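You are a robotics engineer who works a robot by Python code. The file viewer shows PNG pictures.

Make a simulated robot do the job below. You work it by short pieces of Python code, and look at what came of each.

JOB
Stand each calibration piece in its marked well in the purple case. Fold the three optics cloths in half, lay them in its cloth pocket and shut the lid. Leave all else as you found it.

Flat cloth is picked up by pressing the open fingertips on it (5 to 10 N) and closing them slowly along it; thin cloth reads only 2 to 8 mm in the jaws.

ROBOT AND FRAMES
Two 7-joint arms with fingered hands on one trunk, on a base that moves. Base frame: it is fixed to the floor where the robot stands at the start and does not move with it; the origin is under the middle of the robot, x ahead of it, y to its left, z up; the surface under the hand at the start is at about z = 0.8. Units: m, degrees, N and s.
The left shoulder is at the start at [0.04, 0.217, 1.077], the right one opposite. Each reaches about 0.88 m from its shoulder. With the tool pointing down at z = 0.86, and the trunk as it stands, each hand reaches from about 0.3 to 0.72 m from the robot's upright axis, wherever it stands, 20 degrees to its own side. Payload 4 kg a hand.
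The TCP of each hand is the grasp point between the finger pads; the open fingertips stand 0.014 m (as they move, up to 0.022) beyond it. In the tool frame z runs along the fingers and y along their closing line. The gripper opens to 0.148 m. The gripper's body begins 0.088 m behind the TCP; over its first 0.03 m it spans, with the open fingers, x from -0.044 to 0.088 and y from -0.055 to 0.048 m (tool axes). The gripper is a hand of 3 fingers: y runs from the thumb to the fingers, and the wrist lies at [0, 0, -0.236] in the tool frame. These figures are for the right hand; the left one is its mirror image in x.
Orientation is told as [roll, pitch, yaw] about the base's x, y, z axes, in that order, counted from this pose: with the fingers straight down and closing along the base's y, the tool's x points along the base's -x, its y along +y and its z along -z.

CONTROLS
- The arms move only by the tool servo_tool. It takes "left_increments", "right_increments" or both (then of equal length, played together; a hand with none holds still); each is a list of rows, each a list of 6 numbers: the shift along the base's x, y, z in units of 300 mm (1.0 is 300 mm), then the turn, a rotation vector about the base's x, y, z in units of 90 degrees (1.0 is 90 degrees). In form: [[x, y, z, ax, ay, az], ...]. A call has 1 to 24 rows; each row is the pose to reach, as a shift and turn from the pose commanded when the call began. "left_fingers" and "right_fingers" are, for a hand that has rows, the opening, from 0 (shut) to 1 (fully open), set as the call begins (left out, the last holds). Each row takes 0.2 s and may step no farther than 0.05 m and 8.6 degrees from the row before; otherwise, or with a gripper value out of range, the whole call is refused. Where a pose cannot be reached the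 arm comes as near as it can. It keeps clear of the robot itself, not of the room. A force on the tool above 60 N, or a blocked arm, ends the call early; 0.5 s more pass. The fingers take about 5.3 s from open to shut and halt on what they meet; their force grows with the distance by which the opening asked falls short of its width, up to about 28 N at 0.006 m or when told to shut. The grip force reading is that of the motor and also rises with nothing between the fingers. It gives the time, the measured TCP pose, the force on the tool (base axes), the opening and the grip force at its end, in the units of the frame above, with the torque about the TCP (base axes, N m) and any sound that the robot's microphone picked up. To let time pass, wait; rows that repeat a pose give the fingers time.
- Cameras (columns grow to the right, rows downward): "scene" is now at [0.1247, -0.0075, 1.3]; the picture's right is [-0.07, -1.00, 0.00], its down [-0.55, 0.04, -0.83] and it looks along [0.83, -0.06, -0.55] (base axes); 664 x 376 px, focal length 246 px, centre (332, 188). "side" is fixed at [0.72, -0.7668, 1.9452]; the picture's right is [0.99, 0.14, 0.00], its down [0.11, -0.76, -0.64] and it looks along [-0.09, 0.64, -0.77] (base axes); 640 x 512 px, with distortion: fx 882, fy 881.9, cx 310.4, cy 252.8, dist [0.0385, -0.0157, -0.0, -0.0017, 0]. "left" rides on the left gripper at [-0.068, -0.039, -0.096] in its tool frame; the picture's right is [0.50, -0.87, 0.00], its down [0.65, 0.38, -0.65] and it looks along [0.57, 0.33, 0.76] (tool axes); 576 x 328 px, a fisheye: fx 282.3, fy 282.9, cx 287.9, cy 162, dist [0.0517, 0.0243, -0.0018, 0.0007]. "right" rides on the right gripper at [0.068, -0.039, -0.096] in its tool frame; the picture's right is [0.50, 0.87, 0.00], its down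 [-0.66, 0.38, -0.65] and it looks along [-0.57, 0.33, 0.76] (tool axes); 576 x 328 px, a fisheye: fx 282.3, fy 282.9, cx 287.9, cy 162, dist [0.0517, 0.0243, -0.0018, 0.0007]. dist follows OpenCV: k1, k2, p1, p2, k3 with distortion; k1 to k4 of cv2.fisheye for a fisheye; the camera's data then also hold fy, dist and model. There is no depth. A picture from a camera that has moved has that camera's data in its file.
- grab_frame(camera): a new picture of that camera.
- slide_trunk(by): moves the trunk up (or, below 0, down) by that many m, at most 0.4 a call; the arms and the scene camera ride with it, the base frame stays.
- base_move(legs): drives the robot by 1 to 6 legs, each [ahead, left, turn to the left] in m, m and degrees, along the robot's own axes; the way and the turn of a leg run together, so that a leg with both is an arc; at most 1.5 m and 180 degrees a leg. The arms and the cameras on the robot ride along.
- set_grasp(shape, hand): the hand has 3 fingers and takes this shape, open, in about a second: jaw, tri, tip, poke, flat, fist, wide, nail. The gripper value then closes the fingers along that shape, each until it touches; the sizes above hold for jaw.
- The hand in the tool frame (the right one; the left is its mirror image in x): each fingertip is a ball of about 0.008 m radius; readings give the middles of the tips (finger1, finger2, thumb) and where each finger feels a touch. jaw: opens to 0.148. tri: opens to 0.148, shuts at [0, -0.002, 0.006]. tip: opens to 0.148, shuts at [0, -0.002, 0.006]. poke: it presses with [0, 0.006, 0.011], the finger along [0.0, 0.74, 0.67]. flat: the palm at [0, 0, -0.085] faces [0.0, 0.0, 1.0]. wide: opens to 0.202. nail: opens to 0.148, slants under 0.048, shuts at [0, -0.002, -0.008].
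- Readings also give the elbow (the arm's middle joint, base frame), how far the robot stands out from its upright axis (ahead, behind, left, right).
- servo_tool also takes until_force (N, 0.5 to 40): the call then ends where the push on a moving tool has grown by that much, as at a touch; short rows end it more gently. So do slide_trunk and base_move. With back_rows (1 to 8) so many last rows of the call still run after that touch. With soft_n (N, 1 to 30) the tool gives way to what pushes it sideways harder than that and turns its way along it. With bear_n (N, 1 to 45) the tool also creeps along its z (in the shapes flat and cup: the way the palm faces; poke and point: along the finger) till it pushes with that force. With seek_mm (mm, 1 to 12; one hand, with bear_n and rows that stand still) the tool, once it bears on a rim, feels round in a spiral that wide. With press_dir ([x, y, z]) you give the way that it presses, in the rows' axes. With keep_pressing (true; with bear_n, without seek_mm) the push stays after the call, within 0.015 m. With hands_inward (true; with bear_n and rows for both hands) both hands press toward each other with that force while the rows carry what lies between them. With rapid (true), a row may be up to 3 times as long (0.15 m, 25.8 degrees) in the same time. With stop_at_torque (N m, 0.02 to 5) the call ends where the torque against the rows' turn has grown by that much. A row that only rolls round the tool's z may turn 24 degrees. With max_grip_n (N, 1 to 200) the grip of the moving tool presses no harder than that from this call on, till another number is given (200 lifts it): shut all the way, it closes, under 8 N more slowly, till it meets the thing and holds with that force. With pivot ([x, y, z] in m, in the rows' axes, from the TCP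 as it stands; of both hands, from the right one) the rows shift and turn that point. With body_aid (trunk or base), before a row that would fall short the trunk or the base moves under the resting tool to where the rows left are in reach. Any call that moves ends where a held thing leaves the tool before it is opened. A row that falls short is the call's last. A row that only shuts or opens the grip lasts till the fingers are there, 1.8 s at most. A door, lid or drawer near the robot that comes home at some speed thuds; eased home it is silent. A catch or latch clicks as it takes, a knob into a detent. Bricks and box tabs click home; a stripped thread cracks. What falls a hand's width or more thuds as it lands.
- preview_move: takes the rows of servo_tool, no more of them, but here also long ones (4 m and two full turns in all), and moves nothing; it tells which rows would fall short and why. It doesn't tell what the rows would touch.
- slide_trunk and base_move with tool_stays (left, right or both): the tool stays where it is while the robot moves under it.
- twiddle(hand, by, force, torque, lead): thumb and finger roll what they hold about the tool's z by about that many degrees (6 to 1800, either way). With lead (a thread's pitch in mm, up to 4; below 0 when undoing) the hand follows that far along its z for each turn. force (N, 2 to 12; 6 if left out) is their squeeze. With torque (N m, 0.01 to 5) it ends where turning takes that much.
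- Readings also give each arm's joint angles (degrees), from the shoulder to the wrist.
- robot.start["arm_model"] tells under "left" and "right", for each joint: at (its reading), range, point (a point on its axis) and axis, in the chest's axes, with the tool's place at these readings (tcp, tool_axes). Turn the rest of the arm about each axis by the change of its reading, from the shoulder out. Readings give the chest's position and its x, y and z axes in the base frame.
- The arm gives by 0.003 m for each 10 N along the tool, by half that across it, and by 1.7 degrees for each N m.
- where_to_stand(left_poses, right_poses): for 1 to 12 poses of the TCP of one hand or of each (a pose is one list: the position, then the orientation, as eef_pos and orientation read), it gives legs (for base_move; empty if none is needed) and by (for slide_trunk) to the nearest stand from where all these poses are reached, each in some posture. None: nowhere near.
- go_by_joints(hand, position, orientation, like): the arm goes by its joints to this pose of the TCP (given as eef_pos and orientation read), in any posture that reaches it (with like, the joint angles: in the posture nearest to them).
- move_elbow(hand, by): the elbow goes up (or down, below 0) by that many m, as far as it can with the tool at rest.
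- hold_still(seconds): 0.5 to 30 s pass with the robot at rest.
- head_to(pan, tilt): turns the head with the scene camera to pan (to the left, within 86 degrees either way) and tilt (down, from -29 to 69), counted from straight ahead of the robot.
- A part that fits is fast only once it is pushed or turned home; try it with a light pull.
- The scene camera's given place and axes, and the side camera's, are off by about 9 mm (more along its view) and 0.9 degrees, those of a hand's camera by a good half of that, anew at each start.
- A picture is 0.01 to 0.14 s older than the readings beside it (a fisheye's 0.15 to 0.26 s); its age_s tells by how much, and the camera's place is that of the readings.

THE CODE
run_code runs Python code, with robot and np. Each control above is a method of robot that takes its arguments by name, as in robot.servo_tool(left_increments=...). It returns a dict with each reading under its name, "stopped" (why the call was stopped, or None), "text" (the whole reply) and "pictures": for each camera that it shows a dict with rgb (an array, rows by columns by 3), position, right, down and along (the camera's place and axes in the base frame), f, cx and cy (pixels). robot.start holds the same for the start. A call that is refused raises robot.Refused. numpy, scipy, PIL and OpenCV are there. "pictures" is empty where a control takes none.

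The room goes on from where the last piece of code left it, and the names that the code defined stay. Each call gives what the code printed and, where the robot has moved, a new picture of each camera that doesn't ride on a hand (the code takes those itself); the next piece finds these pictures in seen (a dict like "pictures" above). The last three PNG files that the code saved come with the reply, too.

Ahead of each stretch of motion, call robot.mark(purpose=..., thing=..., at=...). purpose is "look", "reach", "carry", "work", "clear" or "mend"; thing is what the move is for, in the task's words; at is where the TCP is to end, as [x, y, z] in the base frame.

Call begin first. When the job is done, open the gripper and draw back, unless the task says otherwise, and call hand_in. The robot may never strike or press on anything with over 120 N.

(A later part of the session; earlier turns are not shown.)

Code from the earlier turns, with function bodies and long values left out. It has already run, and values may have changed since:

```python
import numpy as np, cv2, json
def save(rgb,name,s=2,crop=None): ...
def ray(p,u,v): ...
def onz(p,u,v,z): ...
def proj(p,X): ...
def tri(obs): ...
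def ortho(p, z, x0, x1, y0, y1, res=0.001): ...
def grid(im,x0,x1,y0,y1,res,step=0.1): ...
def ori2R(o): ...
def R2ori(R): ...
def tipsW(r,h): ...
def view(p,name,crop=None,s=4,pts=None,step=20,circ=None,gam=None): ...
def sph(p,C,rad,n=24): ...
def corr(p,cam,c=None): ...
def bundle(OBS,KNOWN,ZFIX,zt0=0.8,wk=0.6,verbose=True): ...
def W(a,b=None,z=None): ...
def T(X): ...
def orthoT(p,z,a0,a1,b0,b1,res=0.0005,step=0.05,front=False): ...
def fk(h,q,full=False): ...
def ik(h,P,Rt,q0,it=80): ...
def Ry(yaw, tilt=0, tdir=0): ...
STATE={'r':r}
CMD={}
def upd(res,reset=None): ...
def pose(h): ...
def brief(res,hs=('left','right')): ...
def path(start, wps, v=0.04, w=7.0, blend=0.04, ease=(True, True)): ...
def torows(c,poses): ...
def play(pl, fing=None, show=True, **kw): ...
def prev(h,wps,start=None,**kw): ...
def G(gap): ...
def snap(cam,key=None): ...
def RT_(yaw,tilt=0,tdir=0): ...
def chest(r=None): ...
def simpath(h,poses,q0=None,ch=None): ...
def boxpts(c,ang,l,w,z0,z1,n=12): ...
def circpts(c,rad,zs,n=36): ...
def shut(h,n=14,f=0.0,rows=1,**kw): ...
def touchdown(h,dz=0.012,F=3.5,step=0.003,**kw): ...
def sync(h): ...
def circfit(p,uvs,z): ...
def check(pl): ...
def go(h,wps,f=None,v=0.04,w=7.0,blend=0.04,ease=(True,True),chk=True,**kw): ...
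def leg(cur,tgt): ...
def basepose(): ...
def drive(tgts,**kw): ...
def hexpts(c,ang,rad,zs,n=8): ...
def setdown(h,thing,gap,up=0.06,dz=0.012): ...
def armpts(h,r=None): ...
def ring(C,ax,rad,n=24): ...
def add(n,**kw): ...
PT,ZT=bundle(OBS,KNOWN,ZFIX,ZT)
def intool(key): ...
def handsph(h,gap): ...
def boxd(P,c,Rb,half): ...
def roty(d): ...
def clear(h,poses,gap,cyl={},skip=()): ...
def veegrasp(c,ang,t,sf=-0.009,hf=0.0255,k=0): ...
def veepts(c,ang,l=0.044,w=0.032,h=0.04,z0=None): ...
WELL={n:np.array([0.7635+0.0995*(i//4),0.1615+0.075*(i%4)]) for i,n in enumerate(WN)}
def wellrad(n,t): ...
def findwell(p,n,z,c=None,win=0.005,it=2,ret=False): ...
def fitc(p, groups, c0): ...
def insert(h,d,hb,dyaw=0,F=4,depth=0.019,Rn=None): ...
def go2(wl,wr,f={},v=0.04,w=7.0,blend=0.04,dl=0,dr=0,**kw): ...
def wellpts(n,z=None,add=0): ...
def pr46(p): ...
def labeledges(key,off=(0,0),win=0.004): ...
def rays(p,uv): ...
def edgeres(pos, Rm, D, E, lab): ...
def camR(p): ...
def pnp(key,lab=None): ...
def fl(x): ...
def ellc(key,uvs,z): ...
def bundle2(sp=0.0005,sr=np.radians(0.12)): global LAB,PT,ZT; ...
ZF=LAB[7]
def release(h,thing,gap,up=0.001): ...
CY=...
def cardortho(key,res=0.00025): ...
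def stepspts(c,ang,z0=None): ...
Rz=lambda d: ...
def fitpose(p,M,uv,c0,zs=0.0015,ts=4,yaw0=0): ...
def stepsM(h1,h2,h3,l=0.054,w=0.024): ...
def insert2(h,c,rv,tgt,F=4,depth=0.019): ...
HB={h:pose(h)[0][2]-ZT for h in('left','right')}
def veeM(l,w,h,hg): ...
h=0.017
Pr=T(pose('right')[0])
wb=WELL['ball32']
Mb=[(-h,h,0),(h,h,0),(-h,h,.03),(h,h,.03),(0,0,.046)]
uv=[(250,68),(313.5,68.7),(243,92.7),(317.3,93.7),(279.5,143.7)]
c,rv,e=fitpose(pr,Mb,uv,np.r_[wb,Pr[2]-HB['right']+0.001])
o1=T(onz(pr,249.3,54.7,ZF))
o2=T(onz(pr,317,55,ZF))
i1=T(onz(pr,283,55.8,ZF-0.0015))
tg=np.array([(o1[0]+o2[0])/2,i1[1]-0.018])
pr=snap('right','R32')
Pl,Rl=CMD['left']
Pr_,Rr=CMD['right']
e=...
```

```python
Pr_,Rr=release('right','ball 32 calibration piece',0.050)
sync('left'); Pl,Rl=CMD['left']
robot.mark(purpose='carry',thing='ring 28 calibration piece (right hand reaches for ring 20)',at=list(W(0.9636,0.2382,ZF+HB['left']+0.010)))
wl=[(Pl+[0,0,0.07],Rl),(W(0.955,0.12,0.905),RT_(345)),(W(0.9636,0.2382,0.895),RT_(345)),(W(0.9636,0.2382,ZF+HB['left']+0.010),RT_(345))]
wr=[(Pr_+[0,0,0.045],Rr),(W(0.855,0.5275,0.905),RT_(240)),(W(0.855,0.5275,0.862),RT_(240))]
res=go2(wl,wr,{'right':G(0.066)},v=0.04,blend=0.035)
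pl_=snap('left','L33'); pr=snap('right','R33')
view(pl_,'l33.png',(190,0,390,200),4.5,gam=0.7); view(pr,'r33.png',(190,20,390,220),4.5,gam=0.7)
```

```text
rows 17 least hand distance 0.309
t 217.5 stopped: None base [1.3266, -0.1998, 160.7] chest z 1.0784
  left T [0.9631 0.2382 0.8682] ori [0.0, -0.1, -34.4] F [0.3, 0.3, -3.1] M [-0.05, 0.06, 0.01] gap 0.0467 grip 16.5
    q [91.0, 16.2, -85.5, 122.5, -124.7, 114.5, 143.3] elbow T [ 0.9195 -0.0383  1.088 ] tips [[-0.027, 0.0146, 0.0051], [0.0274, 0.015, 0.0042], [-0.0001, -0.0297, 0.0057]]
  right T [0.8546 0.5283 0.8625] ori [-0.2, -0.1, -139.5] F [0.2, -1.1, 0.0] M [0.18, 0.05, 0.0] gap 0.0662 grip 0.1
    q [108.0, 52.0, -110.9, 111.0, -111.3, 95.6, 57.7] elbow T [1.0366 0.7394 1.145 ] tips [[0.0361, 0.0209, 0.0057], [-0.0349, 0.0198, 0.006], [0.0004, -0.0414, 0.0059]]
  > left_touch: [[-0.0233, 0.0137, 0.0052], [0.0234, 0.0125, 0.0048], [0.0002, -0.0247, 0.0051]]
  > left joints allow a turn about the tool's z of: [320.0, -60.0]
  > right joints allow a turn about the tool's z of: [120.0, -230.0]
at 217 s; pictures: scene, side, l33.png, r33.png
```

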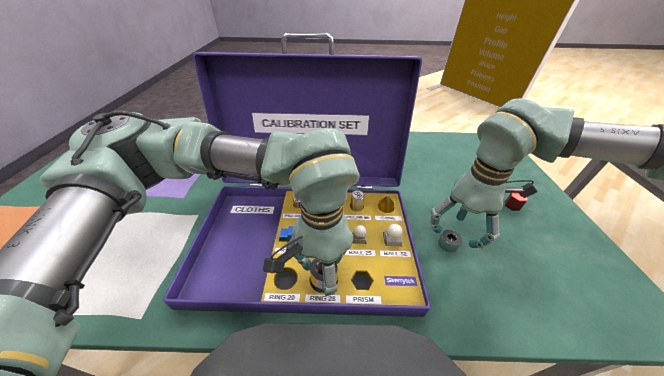

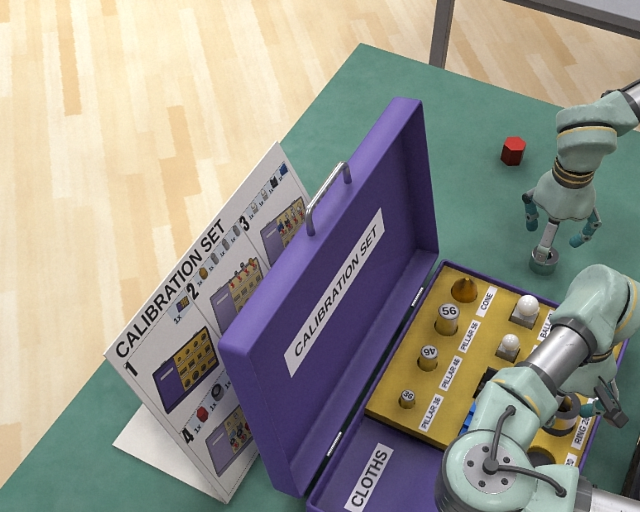

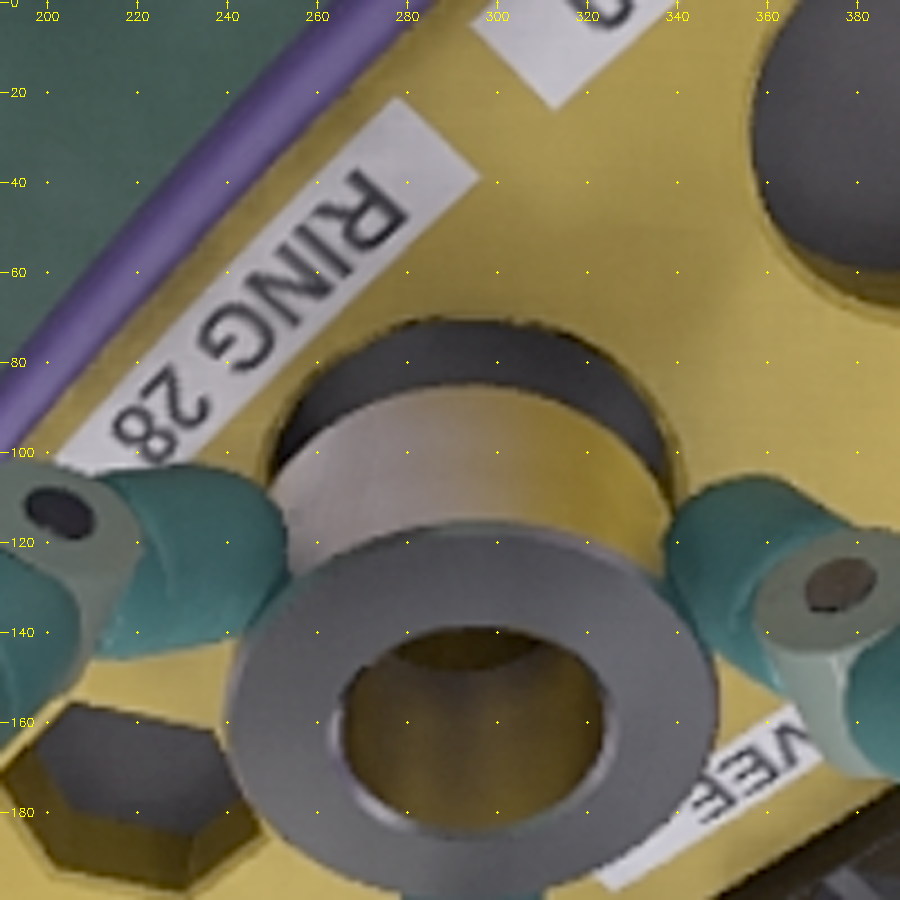

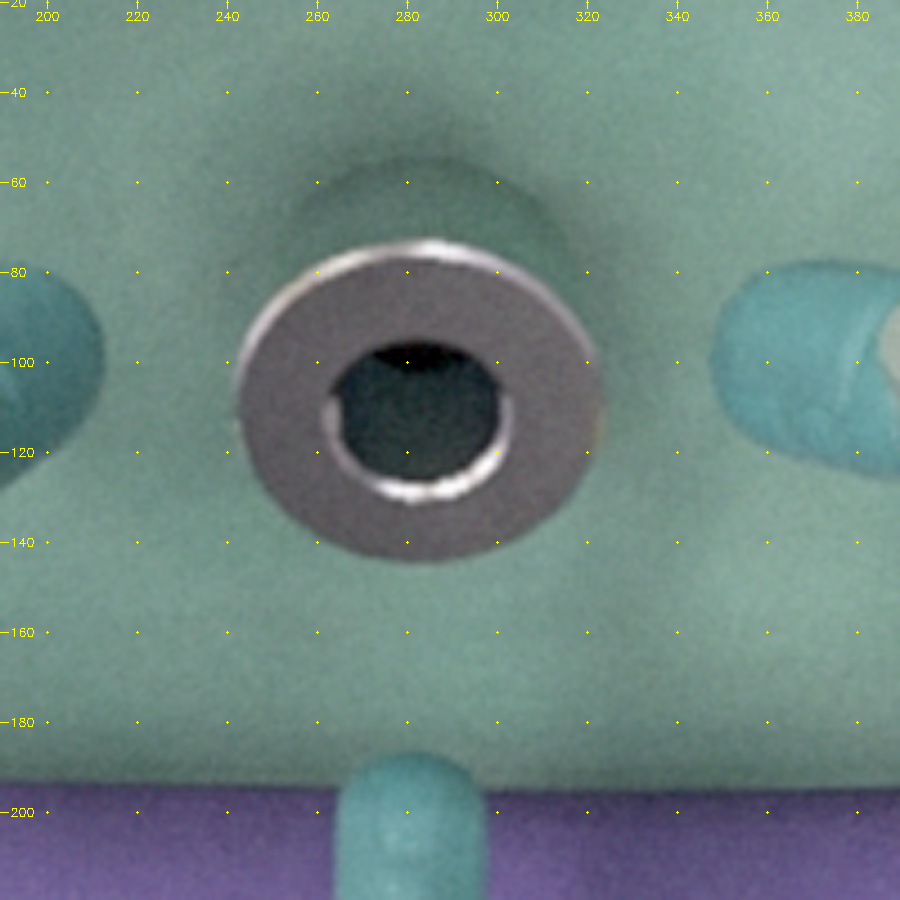

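```python
s=4.5
def px(pts,x0,y0,s=4.5): return [(x0+(x+0.5)/s-0.5,y0+(y+0.5)/s-0.5) for x,y in pts]
Pl=T(pose('left')[0]); zb=Pl[2]-HB['left']; print(Pl,zb)
foot=px([(275,476),(320,430),(390,394),(468,382),(540,394),(610,430),(665,495)],190,0)
top=px([(226,705),(300,572),(380,533),(475,520),(570,533),(655,580),(720,710),(680,808),(590,878),(270,820),(370,885)],190,0)
well=px([(275,460),(310,392),(370,342),(462,319),(560,340),(630,397),(667,475)],190,0)
for dz in(-0.001,0,0.001):
    print(dz,fitc(pl_,[(foot,zb+dz+0.0005,0.026)],Pl[:2]), fitc(pl_,[(top,zb+dz+0.0295,0.026)],Pl[:2]))
print('well',fitc(pl_,[(well,ZF-0.0015,0.027)],Pl[:2]))
top=px([(236,398),(270,312),(340,258),(420,240),(505,258),(570,312),(606,400),(580,485),(510,545),(420,564),(330,543),(262,482)],190,20)
for z in(0.8235,0.8255,0.8275): print(z,fitc(pr,[(top,z,0.022)],(0.855,0.526)))
bot=px([(300,205),(350,170),(420,156),(490,168),(545,207)],190,20)
print(fitc(pr,[(bot,ZT+0.0005,0.022)],(0.855,0.526)))
```

```text
[0.9631 0.2382 0.8682] 0.8396276756924087
-0.001 (array([0.964 , 0.2398]), array([ 0.37,  0.03, -0.11, -0.11, -0.17, -0.03,  0.41])) (array([0.963, 0.24 ]), array([0.14, 0.45, 0.3 , 0.12, 0.28, 0.17, 0.3 , 0.06, 0.7 , 0.19, 0.53]))
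0 (array([0.9643, 0.2395]), array([ 0.29,  0.01, -0.09, -0.06, -0.13, -0.04,  0.32])) (array([0.9636, 0.2394]), array([-0.11,  0.25,  0.12, -0.05,  0.1 , -0.02,  0.06, -0.22,  0.37, -0.12,  0.19]))
0.001 (array([0.9646, 0.2392]), array([ 0.21, -0.01, -0.06, -0.02, -0.1 , -0.04,  0.23])) (array([0.9642, 0.2389]), array([-0.36,  0.05, -0.05, -0.22, -0.07, -0.2 , -0.18, -0.51,  0.03, -0.42, -0.15]))
well (array([0.9644, 0.2385]), array([-0.96, -0.38,  0.39,  0.59,  0.19, -0.56, -0.68]))
0.8235 (array([0.856 , 0.5244]), array([0.38, 0.19, 0.43, 0.71, 0.68, 0.13, 0.34, 0.29, 0.61, 0.66, 0.65, 0.27]))
0.8255 (array([0.8561, 0.5255]), array([ 0.05, -0.12,  0.12,  0.41,  0.37, -0.19,  0.  , -0.06,  0.23,  0.29,  0.28, -0.08]))
0.8275 (array([0.8561, 0.5267]), array([-0.29, -0.43, -0.18,  0.1 ,  0.06, -0.5 , -0.33, -0.41, -0.14, -0.1 , -0.09, -0.43]))
(array([0.8558, 0.5261]), array([ 0.03,  0.02, -0.12,  0.11, -0.02]))
at 217 s; pictures: none, as the robot has not moved
```

```python
robot.mark(purpose='carry',thing='ring 28 calibration piece',at=list(W(0.9635,0.2368,0.843)))
res=insert('left',(0.0004,-0.0014),HB['left'],depth=0.016)
pl_=snap('left','L34'); view(pl_,'l34.png',(190,20,390,220),4.5,gam=0.7)
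```

```text
t 219.8 stopped: stopped in row 8 (left hand): the force on the tool changed by as much as was asked; the commanded pose now lies on the row's line, as far along as the tool got base [1.3266, -0.1998, 160.7] chest z 1.0784
  left T [0.9633 0.2365 0.8441] ori [-0.1, -0.1, -34.4] F [0.2, 0.0, -2.6] M [0.06, 0.04, 0.02] gap 0.047 grip 16.2
    q [88.5, 16.5, -87.7, 122.8, -127.4, 113.0, 144.1] elbow T [ 0.9198 -0.0392  1.071 ] tips [[-0.027, 0.016, 0.0045], [0.0274, 0.015, 0.0042], [-0.0001, -0.0297, 0.0057]]
  > left_touch: [[-0.0235, 0.0135, 0.0052], [0.0234, 0.0137, 0.0049], [-0.0001, -0.0261, 0.0067]]
  > left joints allow a turn about the tool's z of: [330.0, -60.0]
  > stopped in row 8 (left hand): the force on the tool changed by as much as was asked; the commanded pose now lies on the row's line, as far along as the tool got
foot below foam top: 0.0134
at 220 s; pictures: scene, side, l34.png
```

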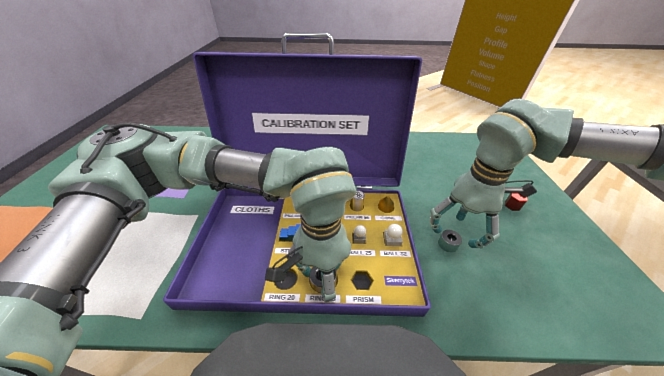

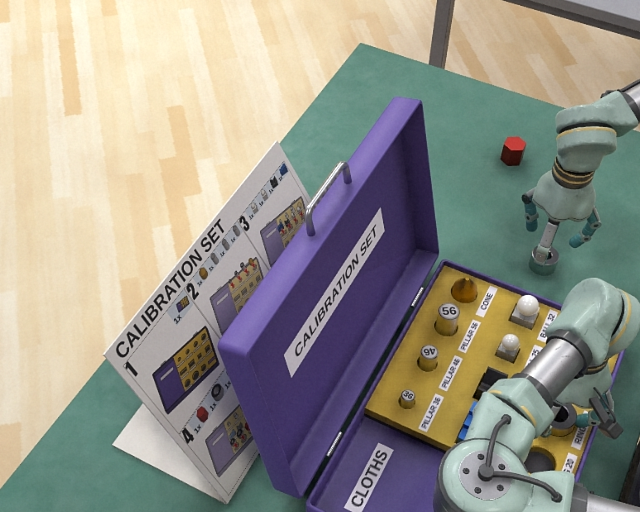

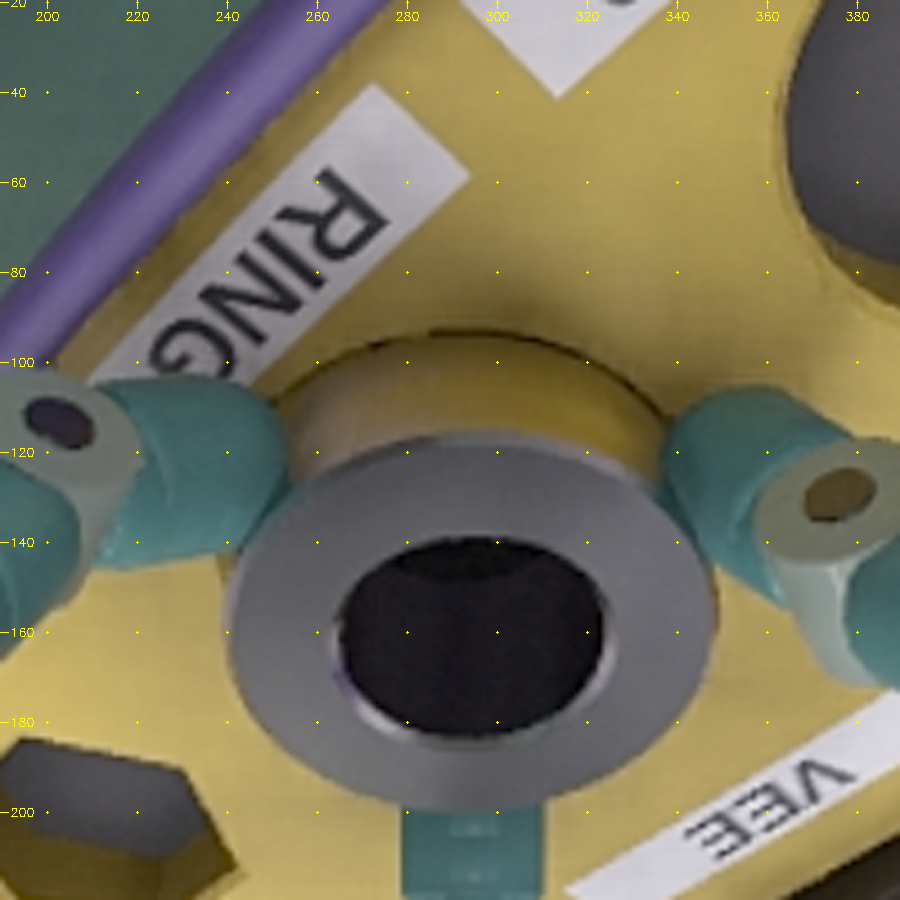

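```python
sync('left'); sync('right'); Pl,Rl=CMD['left']
CY['ring28']=(0.9636,0.2375,0.026,0.843)
robot.mark(purpose='reach',thing='ring 20 calibration piece (left hand lets go of ring 28)',at=list(W(0.856,0.5258,0.8255)))
pr_=path(CMD['right'],[(W(0.856,0.5258,0.8255),RT_(240))],v=0.012)
res=play({'left':[(Pl+[0,0,0.001],Rl)],'right':pr_},{'left':G(0.066),'right':G(0.058)})
pl_=snap('left','L35'); view(pl_,'l35.png',(190,20,390,220),4,gam=0.7)
pr=snap('right','R35'); view(pr,'r35.png',(190,20,390,220),4,gam=0.7)
```

```text
t 221.1 stopped: None base [1.3266, -0.1998, 160.7] chest z 1.0784
  left T [0.9632 0.2364 0.845 ] ori [0.0, -0.1, -34.5] F [0.0, -0.5, -0.2] M [0.08, -0.01, 0.02] gap 0.065 grip 0.0
    q [88.5, 16.6, -87.6, 122.9, -127.3, 112.9, 144.0] elbow T [ 0.9202 -0.0401  1.071 ] tips [[-0.0342, 0.02, 0.0066], [0.0348, 0.0203, 0.0063], [0.0, -0.0414, 0.0063]]
  right T [0.8565 0.5259 0.8259] ori [-0.2, -0.1, -139.5] F [0.1, -0.6, -0.1] M [0.1, 0.03, 0.02] gap 0.0582 grip 0.1
    q [103.2, 51.8, -111.3, 111.5, -113.9, 91.6, 60.8] elbow T [1.0316 0.7387 1.125 ] tips [[0.0312, 0.0179, 0.0046], [-0.0319, 0.0178, 0.0061], [0.0004, -0.037, 0.0063]]
  > left joints allow a turn about the tool's z of: [330.0, -60.0]
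  > right joints allow a turn about the tool's z of: [140.0, -230.0]
at 221 s; pictures: scene, side, l35.png, r35.png
```

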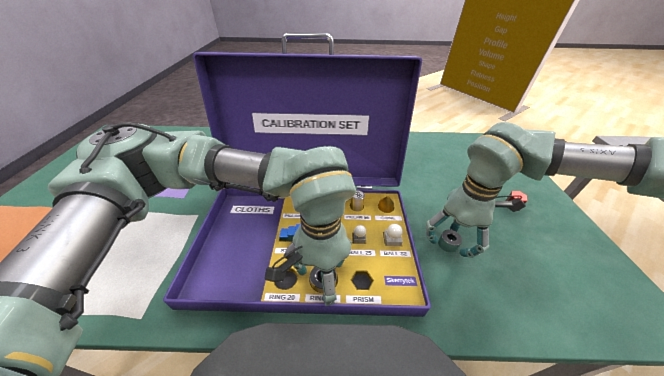

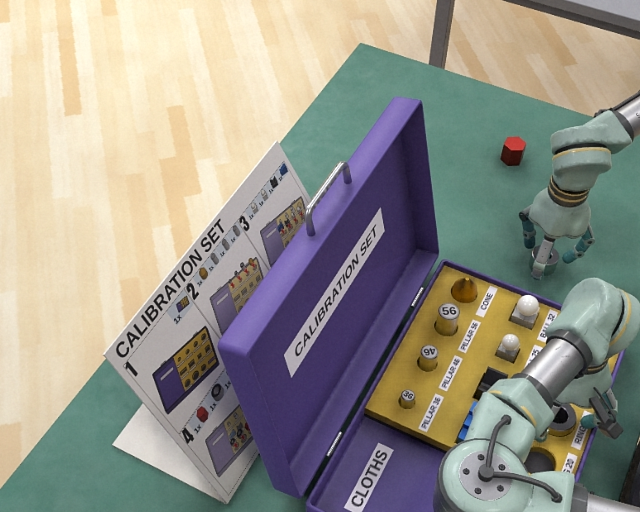

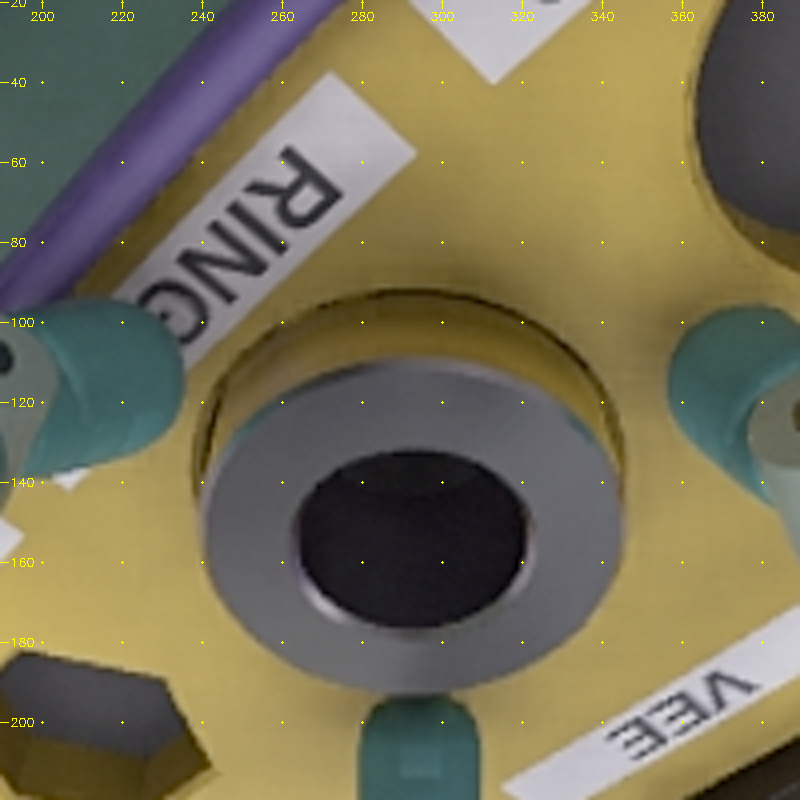

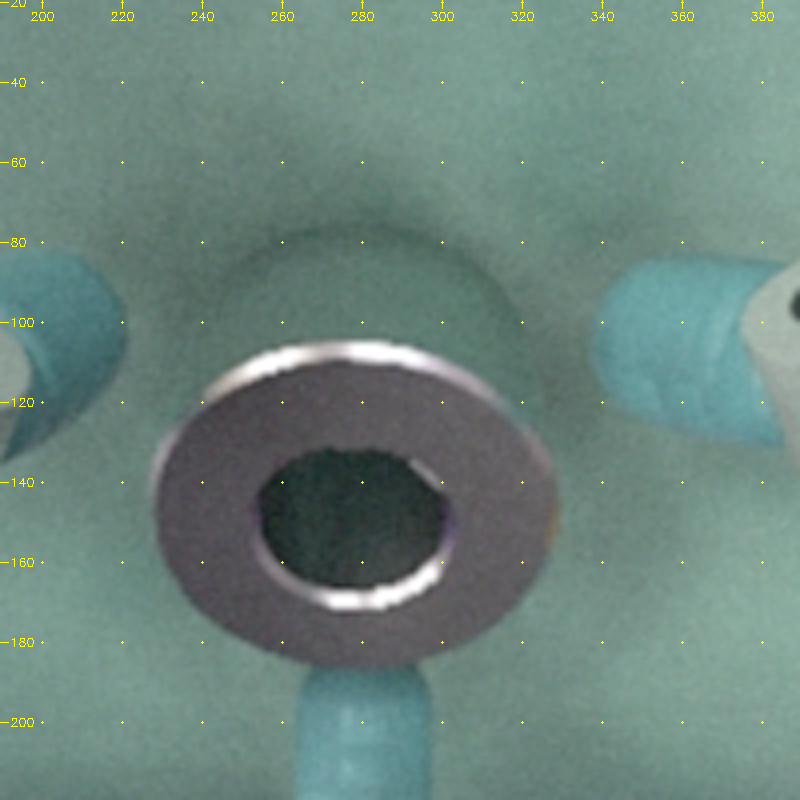

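```python
res=shut('right',16)
HB['right']=pose('right')[0][2]-ZT; print(HB)
assert 0.034<STATE['r']['right_opening']<0.046 if 'right_opening' in STATE['r'] else True
sync('left'); sync('right'); Pl,Rl=CMD['left']; Pr_,Rr=CMD['right']
zt=ZF+HB['right']+0.010
robot.mark(purpose='carry',thing='ring 20 calibration piece',at=list(W(0.9636,0.1635,zt)))
wl=[(Pl+[0,0,0.06],Rl),(W(0.975,0.10,0.93),RT_(320)),(W(0.975,-0.14,0.93),RT_(270))]
wr=[(Pr_+[0,0,0.075],Rr),(W(0.955,0.42,0.905),RT_(240)),(W(0.9636,0.1635,0.90),RT_(240)),(W(0.9636,0.1635,zt),RT_(240))]
print(clear('right',path(CMD['right'],wr)[3:],0.044,{k:v for k,v in CY.items() if k!='ring20'}))
res=go2(wl,wr,{'left':G(0.06)},v=0.04,blend=0.035)
pr=snap('right','R36'); view(pr,'r36.png',(190,0,390,200),4.5,gam=0.7)
```

```text
t 222.9 stopped: None base [1.3266, -0.1998, 160.7] chest z 1.0784
  right T [0.8564 0.5259 0.8249] ori [-0.2, -0.2, -139.5] F [0.2, -1.0, 0.2] M [0.12, 0.03, 0.0] gap 0.0406 grip 16.3
    q [103.1, 51.8, -111.3, 111.5, -114.0, 91.5, 60.9] elbow T [1.0316 0.7387 1.125 ] tips [[0.0222, 0.0133, 0.0059], [-0.0225, 0.0143, 0.0056], [0.0001, -0.0284, 0.0045]]
  > left_mean force: [-0.09, -0.41, -0.18]
  > right_mean force: [0.04, -0.85, 0.25]
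  > right_touch: [[0.0184, 0.01, 0.0047], [-0.0192, 0.0113, 0.0047], [-0.0003, -0.0235, 0.0048]]
  > right joints allow a turn about the tool's z of: [140.0, -230.0]
{'left': np.float64(0.028572324307591268), 'right': np.float64(0.02737232430759129)}
{'lid': (0.1679, 34), 'card': (0.3065, 30), 'case': (0.0188, 0), 'table': (0.0543, 0), 'ring28': (0.0337, 26), 'p36': (0.1405, 32), 'p46': (0.1386, 34), 'prism': (0.2525, 31), 'p56': (0.1341, 31), 'cone': (0.1176, 17), 'ball25': (0.052, 30), 'stepsT': (0.0378, 30), 'vee': (0.0501, 30), 'ball32': (0.0436, 30), 'ball32c': (0.0614, 13)}
rows 15 least hand distance 0.301
t 227.2 stopped: None base [1.3266, -0.1998, 160.7] chest z 1.0777
  left T [ 0.9754 -0.1399  0.9304] ori [0.1, 0.1, -109.7] F [0.1, 0.3, 0.0] M [-0.04, 0.02, 0.03] gap 0.0598 grip 0.0
    q [114.9, 79.0, -99.2, 125.2, -120.4, 123.7, 3.3] elbow T [ 1.1878 -0.3167  1.116 ] tips [[-0.0324, 0.0195, 0.0059], [0.033, 0.019, 0.0059], [0.0005, -0.0371, 0.0058]]
  right T [0.9634 0.1637 0.8668] ori [0.2, 0.2, -139.5] F [0.2, -1.1, -2.8] M [0.19, 0.03, 0.01] gap 0.0403 grip 15.6
    q [101.2, -0.1, -96.6, 107.4, -110.3, 96.4, 107.1] elbow T [0.9176 0.4374 1.146 ] tips [[0.023, 0.0129, 0.0061], [-0.0225, 0.0143, 0.0056], [0.0001, -0.0284, 0.0045]]
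  > right_touch: [[0.0173, 0.0103, 0.0058], [-0.0183, 0.0109, 0.0048], [0.0004, -0.0227, 0.0046]]
  > left joints allow a turn about the tool's z of: [180.0, -170.0]
  > right joints allow a turn about the tool's z of: [100.0, -280.0]
at 227 s; pictures: scene, side, r36.png
```

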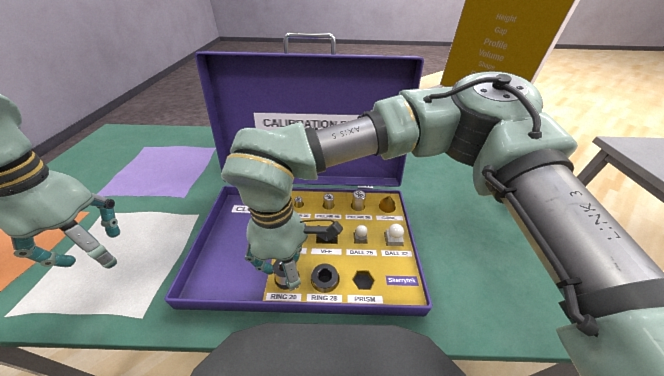

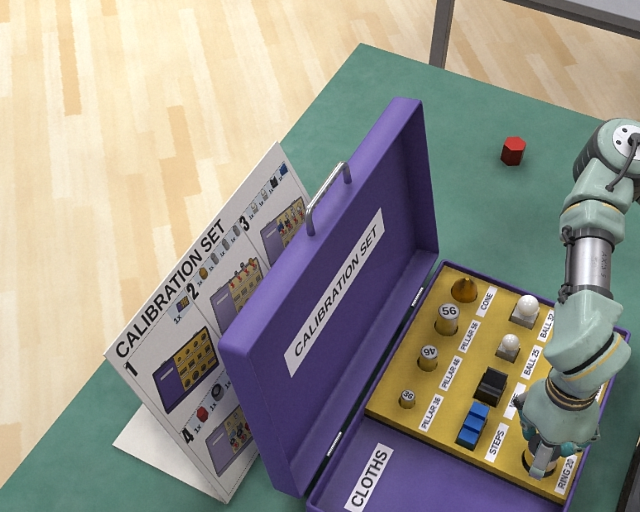

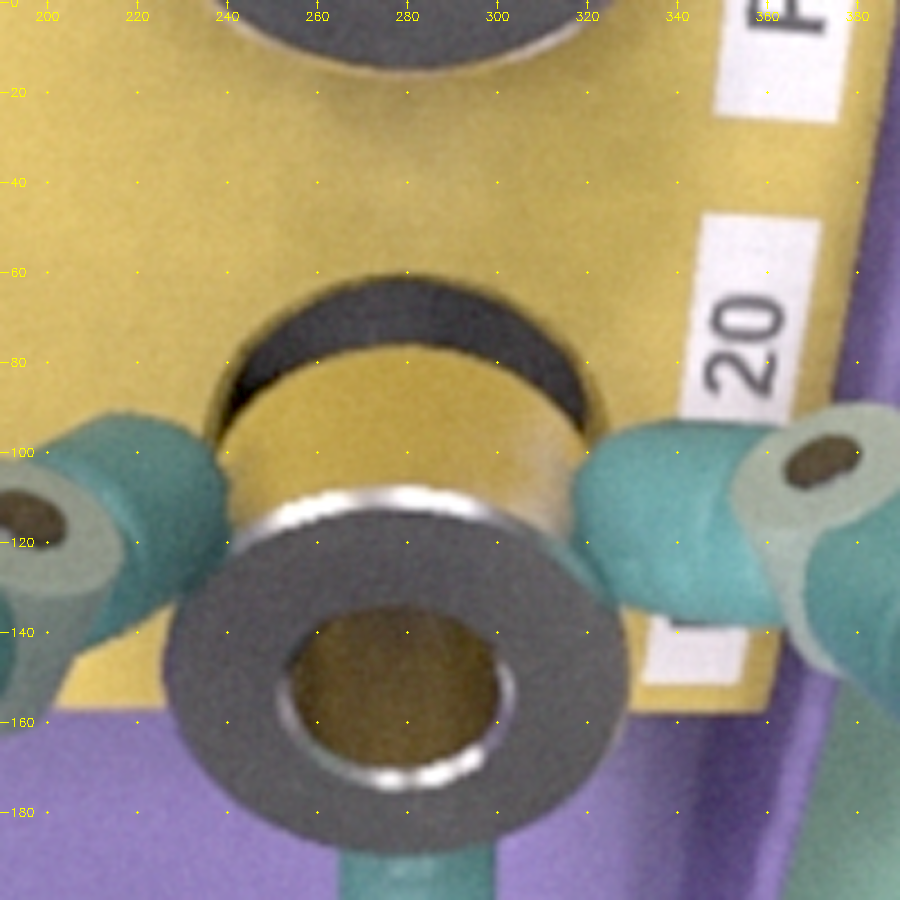

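```python
Pr=T(pose('right')[0]); zb=Pr[2]-HB['right']; print(Pr,zb)
foot=px([(228,428),(270,385),(330,354),(400,344),(470,356),(530,386),(580,435)],190,0)
top=px([(162,665),(185,592),(290,510),(400,485),(505,512),(608,595),(630,680),(590,775),(500,838),(400,856),(300,835),(205,770)],190,0)
wello=px([(205,435),(222,375),(265,322),(330,284),(400,272),(480,287),(545,325),(590,380),(606,422)],190,0)
for dz in(-0.001,0,0.001):
    print(dz,fitc(pr,[(foot,zb+dz+0.0005,0.022)],Pr[:2]), fitc(pr,[(top,zb+dz+0.028,0.022)],Pr[:2]))
print('well outer',fitc(pr,[(wello,ZF,0.0245)],Pr[:2]))
print('inner near',T(onz(pr,*px([(402,279)],190,0)[0],ZF-0.0015))-[0,0.023,0])
```

```text
[0.9634 0.1637 0.8668] 0.8394276756924087
-0.001 (array([0.9631, 0.1638]), array([ 0.19,  0.05,  0.02, -0.1 , -0.19, -0.09,  0.37])) (array([0.9631, 0.1622]), array([0.45, 0.3 , 0.02, 0.55, 0.08, 0.25, 0.2 , 0.12, 0.42, 0.52, 0.04, 0.04]))
0 (array([0.9631, 0.1642]), array([ 0.13,  0.03,  0.04, -0.06, -0.17, -0.1 ,  0.3 ])) (array([0.9631, 0.163 ]), array([ 0.21,  0.07, -0.21,  0.33, -0.15,  0.02, -0.03, -0.12,  0.17,  0.27, -0.2 , -0.21]))
0.001 (array([0.9632, 0.1646]), array([ 0.07,  0.02,  0.06, -0.03, -0.14, -0.1 ,  0.23])) (array([0.9632, 0.1638]), array([-0.03, -0.16, -0.43,  0.1 , -0.37, -0.2 , -0.27, -0.37, -0.08,  0.01, -0.45, -0.45]))
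well outer (array([0.9634, 0.1649]), array([-0.69, -0.25,  0.02,  0.32,  0.34,  0.05, -0.19, -0.34, -0.39]))
inner near [0.9632 0.1654 0.8275]
at 227 s; pictures: none, as the robot has not moved
```

```python
robot.mark(purpose='carry',thing='ring 20 calibration piece',at=list(W(0.9635,0.1647,0.843)))
res=insert('right',(0.0002,0.0010),HB['right'],depth=0.0145)
pr=snap('right','R37'); view(pr,'r37.png',(190,20,390,220),4,gam=0.7)
sync('right'); Pr_,Rr=CMD['right']
for yr in (210,270):
    for wp in [(W(0.721,0.745,0.865),RT_(yr)),(W(0.721,0.745,0.828),RT_(yr))]:
        print(yr,robot.preview_move(right_increments=torows(CMD['right'],[(Pr_+[0,0,0.06],Rr),wp]))['text'][:300])
    print(clear('right',[(W(0.9637,0.312,0.845),RT_(yr))],0.052,{k:v for k,v in CY.items() if k!='prism'}))
```

```text
t 229.4 stopped: stopped in row 8 (right hand): the force on the tool changed by as much as was asked; the commanded pose now lies on the row's line, as far along as the tool got base [1.3266, -0.1998, 160.7] chest z 1.0777
  right T [0.9632 0.1648 0.8446] ori [0.3, 0.3, -139.5] F [0.4, -1.0, -1.4] M [0.13, 0.05, 0.04] gap 0.04 grip 15.8
    q [99.0, -0.2, -98.4, 107.6, -112.3, 94.8, 108.3] elbow T [0.9154 0.4377 1.131 ] tips [[0.0222, 0.0129, 0.0064], [-0.0225, 0.0143, 0.0056], [0.0001, -0.0284, 0.0045]]
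  > right_touch: [[0.0184, 0.0105, 0.0057], [-0.0193, 0.0113, 0.0063], [0.0003, -0.0227, 0.0054]]
  > right joints allow a turn about the tool's z of: [100.0, -280.0]
  > stopped in row 8 (right hand): the force on the tool changed by as much as was asked; the commanded pose now lies on the row's line, as far along as the tool got
foot below foam top: 0.0117
210 every row is in reach
right fingertips at the last pose, as now bent (base frame): [[0.952, 0.452, 0.859], [0.908, 0.443, 0.86], [0.923, 0.489, 0.86]]
210 every row is in reach
right fingertips at the last pose, as now bent (base frame): [[0.952, 0.452, 0.822], [0.908, 0.443, 0.823], [0.923, 0.489, 0.823]]
{'lid': (0.2238, 34), 'card': (0.323, 18), 'case': (-0.0025, 0), 'table': (0.033, 0), 'ring28': (0.008, 16), 'p36': (0.1769, 21), 'p46': (0.1475, 21), 'p56': (0.1484, 34), 'cone': (0.1399, 34), 'ring20': (0.1578, 33), 'ball25': (0.0613, 32), 'stepsT': (0.0854, 21), 'vee': (0.0466, 19), 'ball32': (0.0466, 34), 'ball32c': (0.0478, 30)}
270 every row is in reach
right fingertips at the last pose, as now bent (base frame): [[0.948, 0.478, 0.859], [0.934, 0.435, 0.86], [0.902, 0.47, 0.86]]
270 every row is in reach
right fingertips at the last pose, as now bent (base frame): [[0.948, 0.478, 0.822], [0.934, 0.435, 0.823], [0.902, 0.47, 0.823]]
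{'lid': (0.1953, 34), 'card': (0.2956, 34), 'case': (-0.0025, 0), 'table': (0.033, 0), 'ring28': (0.0081, 16), 'p36': (0.1855, 34), 'p46': (0.1354, 34), 'p56': (0.1122, 34), 'cone': (0.128, 34), 'ring20': (0.1596, 47), 'ball25': (0.0204, 33), 'stepsT': (0.1151, 33), 'vee': (0.0556, 31), 'ball32': (0.0583, 34), 'ball32c': (0.057, 30)}
at 229 s; pictures: scene, side, r37.png
```

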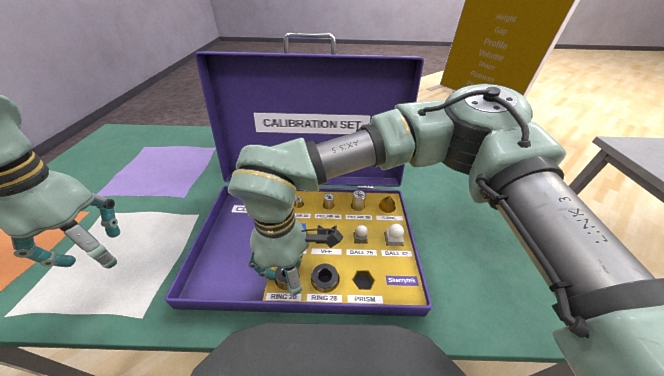

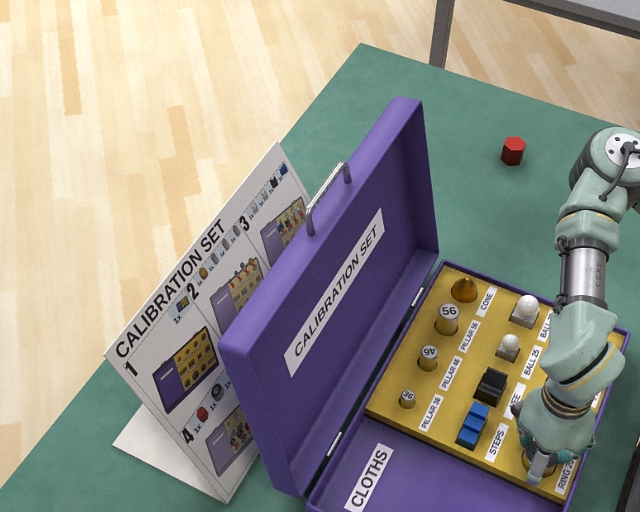

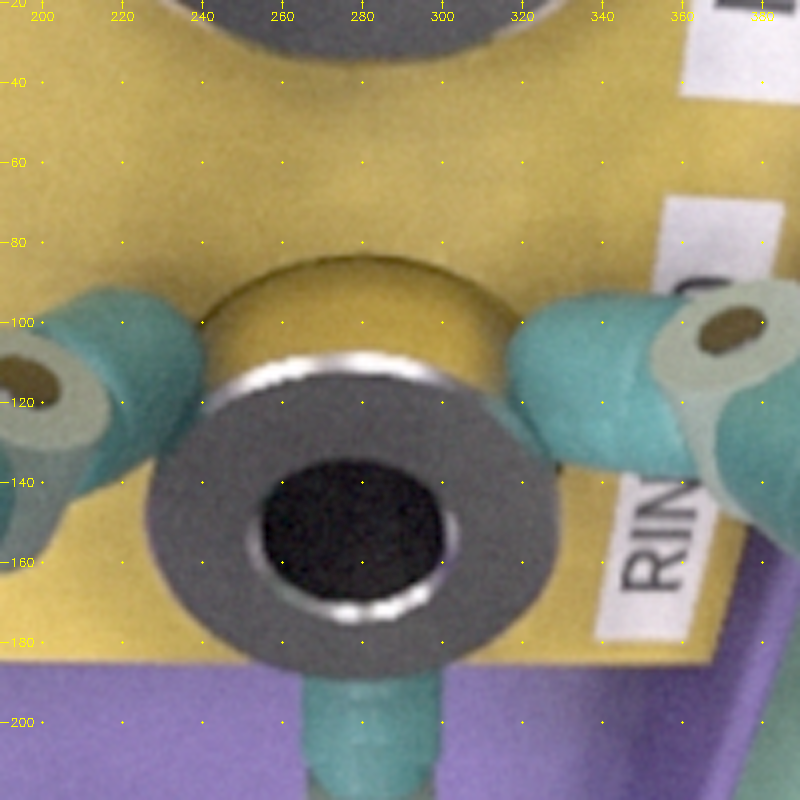

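```python
Pr_,Rr=release('right','ring 20 calibration piece',0.056)
pr=snap('right','R38'); view(pr,'r38.png',(190,20,390,220),3,gam=0.7)
CY['ring20']=(0.9634,0.1625,0.022,0.842)
robot.mark(purpose='reach',thing='prism calibration piece',at=list(W(0.721,0.746,0.868)))
wr=[(Pr_+[0,0,0.06],Rr),(W(0.945,0.42,0.915),RT_(225)),(W(0.735,0.73,0.905),RT_(210)),(W(0.721,0.746,0.868),RT_(210))]
sync('right'); print(clear('right',path(CMD['right'],wr)[2:],0.06,CY))
res=go('right',wr,f=G(0.062),v=0.045,blend=0.04)
pr=snap('right','R39'); view(pr,'r39.png',(190,20,390,220),4.5,gam=0.7)
```

```text
{'lid': (0.1482, 21), 'card': (0.2944, 17), 'case': (0.0586, 26), 'table': (0.056, 0), 'ring28': (0.0495, 0), 'p36': (0.1596, 30), 'p46': (0.1388, 30), 'prism': (0.0204, 13), 'p56': (0.1301, 30), 'cone': (0.1091, 17), 'ring20': (0.0497, 13), 'ball25': (0.0506, 27), 'stepsT': (0.0671, 26), 'vee': (0.0547, 26), 'ball32': (0.0423, 26), 'ball32c': (0.0626, 26)}
t 234.6 stopped: None base [1.3266, -0.1998, 160.7] chest z 1.0778
  right T [0.7207 0.7476 0.8683] ori [-0.2, 0.0, -169.5] F [0.4, -0.6, 0.2] M [0.1, 0.07, 0.01] gap 0.0614 grip 0.1
    q [101.7, 45.1, -114.0, 45.2, -105.0, 102.1, 26.1] elbow T [1.0012 0.7078 1.123 ] tips [[0.0346, 0.0194, 0.006], [-0.0342, 0.0183, 0.0068], [-0.0002, -0.0391, 0.0071]]
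  > right joints allow a turn about the tool's z of: [150.0, -190.0]
at 235 s; pictures: scene, side, r38.png, r39.png
```

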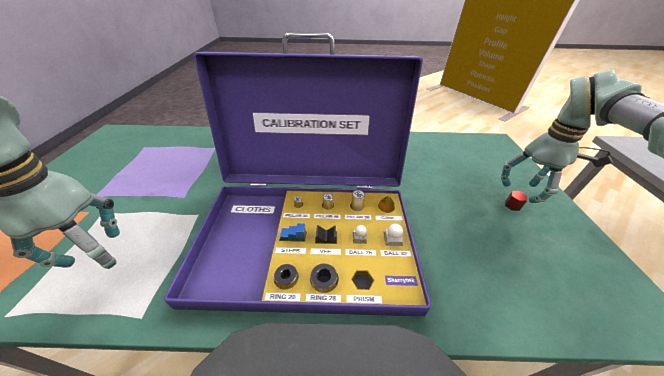

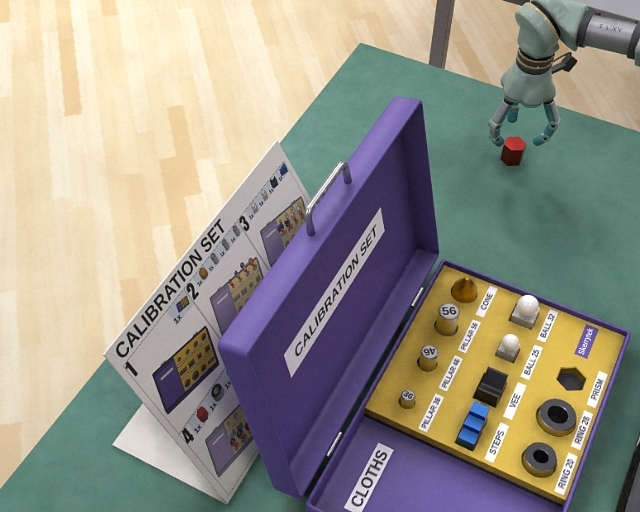

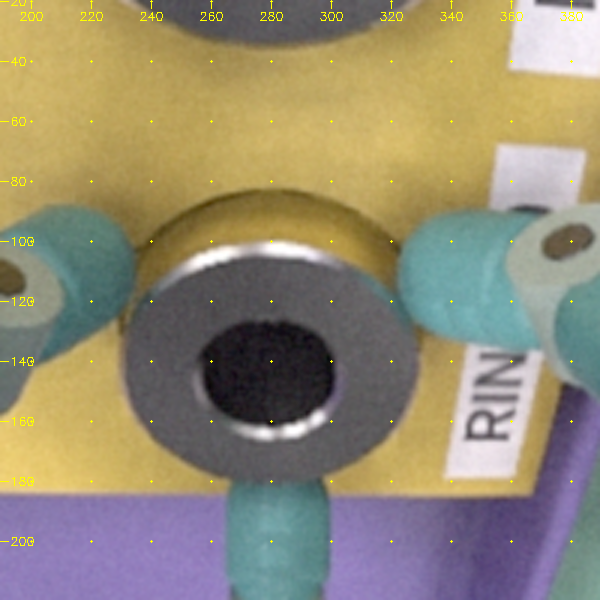

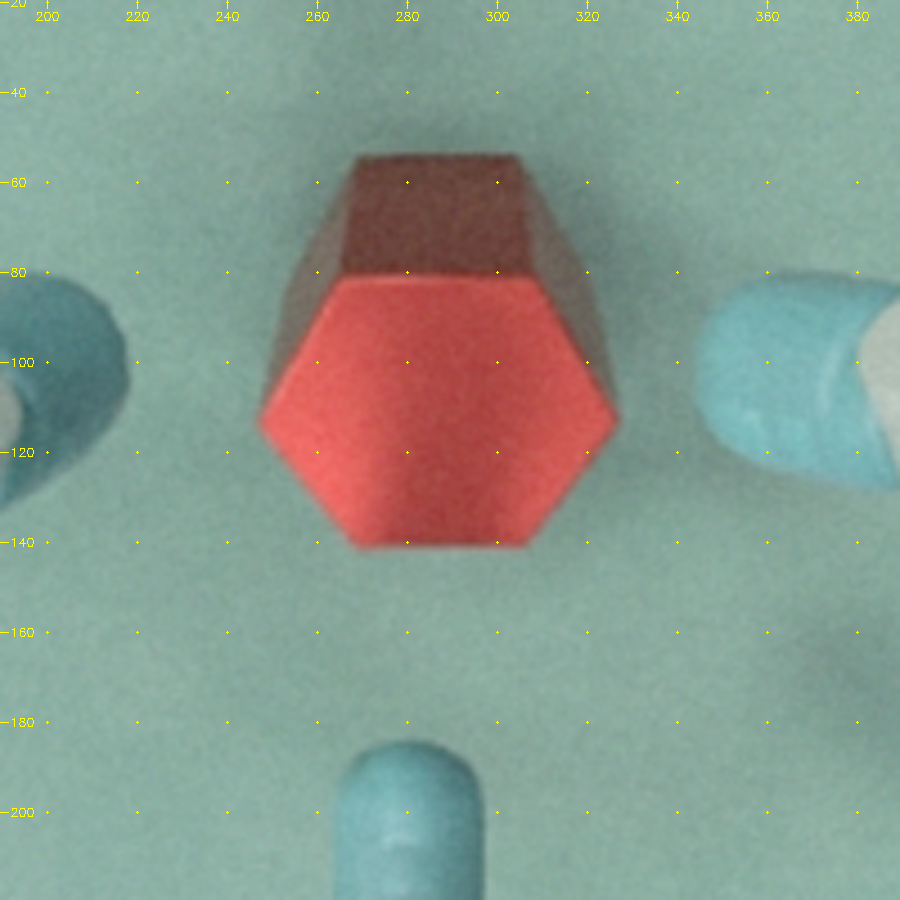

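```python
Rh=0.018/np.cos(np.radians(30))
hv=lambda d,z:(Rh*np.cos(np.radians(d)),Rh*np.sin(np.radians(d)),z)
Mh=[hv(30,.04),hv(90,.04),hv(150,.04),hv(210,.04),hv(270,.04),hv(330,.04),hv(30,0),hv(90,0)]
uv=px([(535,277),(340,277),(257,422),(355,548),(528,547),(620,419),(519,154),(357,156)],190,20)
c,rv,e=fitpose(pr,Mh,uv,(0.721,0.745,ZT),zs=0.0005,ts=0.3); print(c,rv,e)
assert np.linalg.norm(c[:2]-[0.721,0.745])<0.006 and abs(rv[2])<4
robot.mark(purpose='reach',thing='prism calibration piece',at=list(W(c[0],c[1],0.835)))
res=go('right',[(W(c[0],c[1],0.855),RT_(210+rv[2])),(W(c[0],c[1],0.835),RT_(210+rv[2]))],f=G(0.052),v=0.012,blend=0.01)
res=shut('right',14)
HB['right']=pose('right')[0][2]-ZT; print(HB)
```

```text
[0.7237 0.746  0.7973] [-0.1055  0.0635  1.033 ] [ 0.1 -0.4 -0.2  0.   0.1  0.4  0.2  0.2 -0.5  0.1  0.3  0.4 -0.6 -0.4  0.6 -0.5]
t 236.9 stopped: None base [1.3266, -0.1998, 160.7] chest z 1.0778
  right T [0.7246 0.7441 0.8348] ori [0.4, 0.0, -168.4] F [-0.1, -0.6, 0.1] M [0.09, 0.01, 0.02] gap 0.0522 grip 0.1
    q [98.1, 46.3, -112.4, 47.6, -104.2, 98.1, 28.3] elbow T [1.0033 0.7138 1.106 ] tips [[0.0288, 0.0163, 0.0064], [-0.0306, 0.0169, 0.0062], [0.0001, -0.0322, 0.0057]]
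  > right joints allow a turn about the tool's z of: [150.0, -200.0]
t 238.2 stopped: None base [1.3266, -0.1998, 160.7] chest z 1.0778
  right T [0.7245 0.7439 0.8347] ori [0.4, 0.0, -168.4] F [-0.4, -0.3, 0.4] M [0.11, 0.02, -0.01] gap 0.0339 grip 10.3
    q [98.1, 46.3, -112.4, 47.7, -104.2, 98.1, 28.4] elbow T [1.0033 0.7138 1.106 ] tips [[0.0199, 0.0118, 0.0052], [-0.0195, 0.0117, 0.0063], [-0.0007, -0.025, 0.0058]]
  > left_mean force: [-0.09, -0.04, -0.24]
  > right_mean force: [-0.05, -0.6, 0.26]
  > right_touch: [[0.0139, 0.0086, 0.0056], [-0.0152, 0.0095, 0.0061], [-0.0007, -0.0185, 0.0063]]
  > right joints allow a turn about the tool's z of: [150.0, -200.0]
{'left': np.float64(0.028572324307591268), 'right': np.float64(0.03717232430759132)}
at 238 s; pictures: scene, side
```

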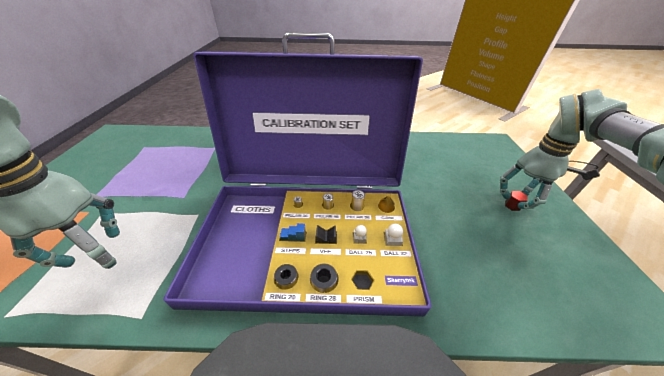

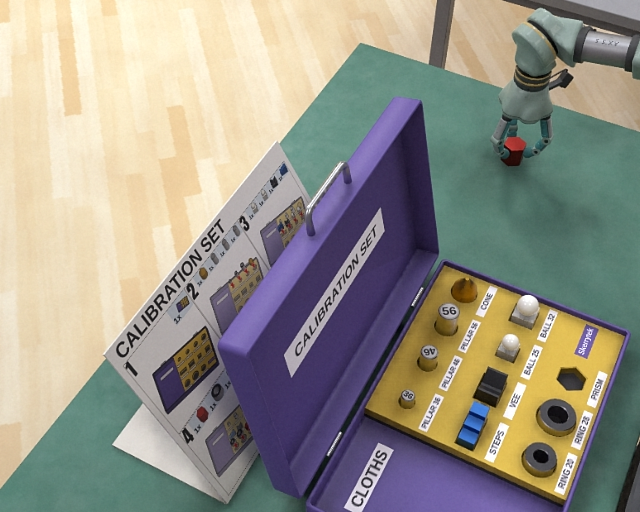

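```python
sync('right'); Pr_,Rr=CMD['right']; zt=ZF+HB['right']+0.010
robot.mark(purpose='carry',thing='prism calibration piece',at=list(W(0.9638,0.3135,zt)))
wr=[(Pr_+W(0.005,-0.005,0.05),Rr),(W(0.95,0.50,0.915),RT_(210)),(W(0.9638,0.3135,0.905),RT_(210)),(W(0.9638,0.3135,zt),RT_(210))]
print(clear('right',path(CMD['right'],wr)[2:],0.04,{k:v for k,v in CY.items() if k!='prism'}))
res=go('right',wr,v=0.04,blend=0.035)
pr=snap('right','R40'); view(pr,'r40.png',(200,20,380,200),5,gam=0.7)
```

```text
{'lid': (0.1768, 21), 'card': (0.3244, 18), 'case': (0.0286, 0), 'table': (0.0641, 0), 'ring28': (0.0302, 13), 'p36': (0.1884, 21), 'p46': (0.1571, 20), 'p56': (0.1532, 17), 'cone': (0.1468, 17), 'ring20': (0.0921, 17), 'ball25': (0.0645, 17), 'stepsT': (0.1, 19), 'vee': (0.0609, 17), 'ball32': (0.0579, 31), 'ball32c': (0.064, 30)}
t 242.9 stopped: None base [1.3266, -0.1998, 160.7] chest z 1.0781
  right T [0.9638 0.314  0.8761] ori [-0.3, -0.1, -169.5] F [0.1, -0.8, -0.5] M [0.13, 0.02, 0.02] gap 0.0333 grip 14.5
    q [101.8, 24.1, -96.1, 127.7, -113.2, 99.5, 132.3] elbow T [0.9366 0.5905 1.146 ] tips [[0.0199, 0.0118, 0.0052], [-0.0189, 0.0121, 0.0062], [0.0003, -0.024, 0.0062]]
  > right_touch: [[0.0144, 0.01, 0.0048], [-0.0146, 0.0104, 0.0053], [-0.0006, -0.0184, 0.0046]]
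  > right joints allow a turn about the tool's z of: [80.0, -310.0]
at 243 s; pictures: scene, side, r40.png
```

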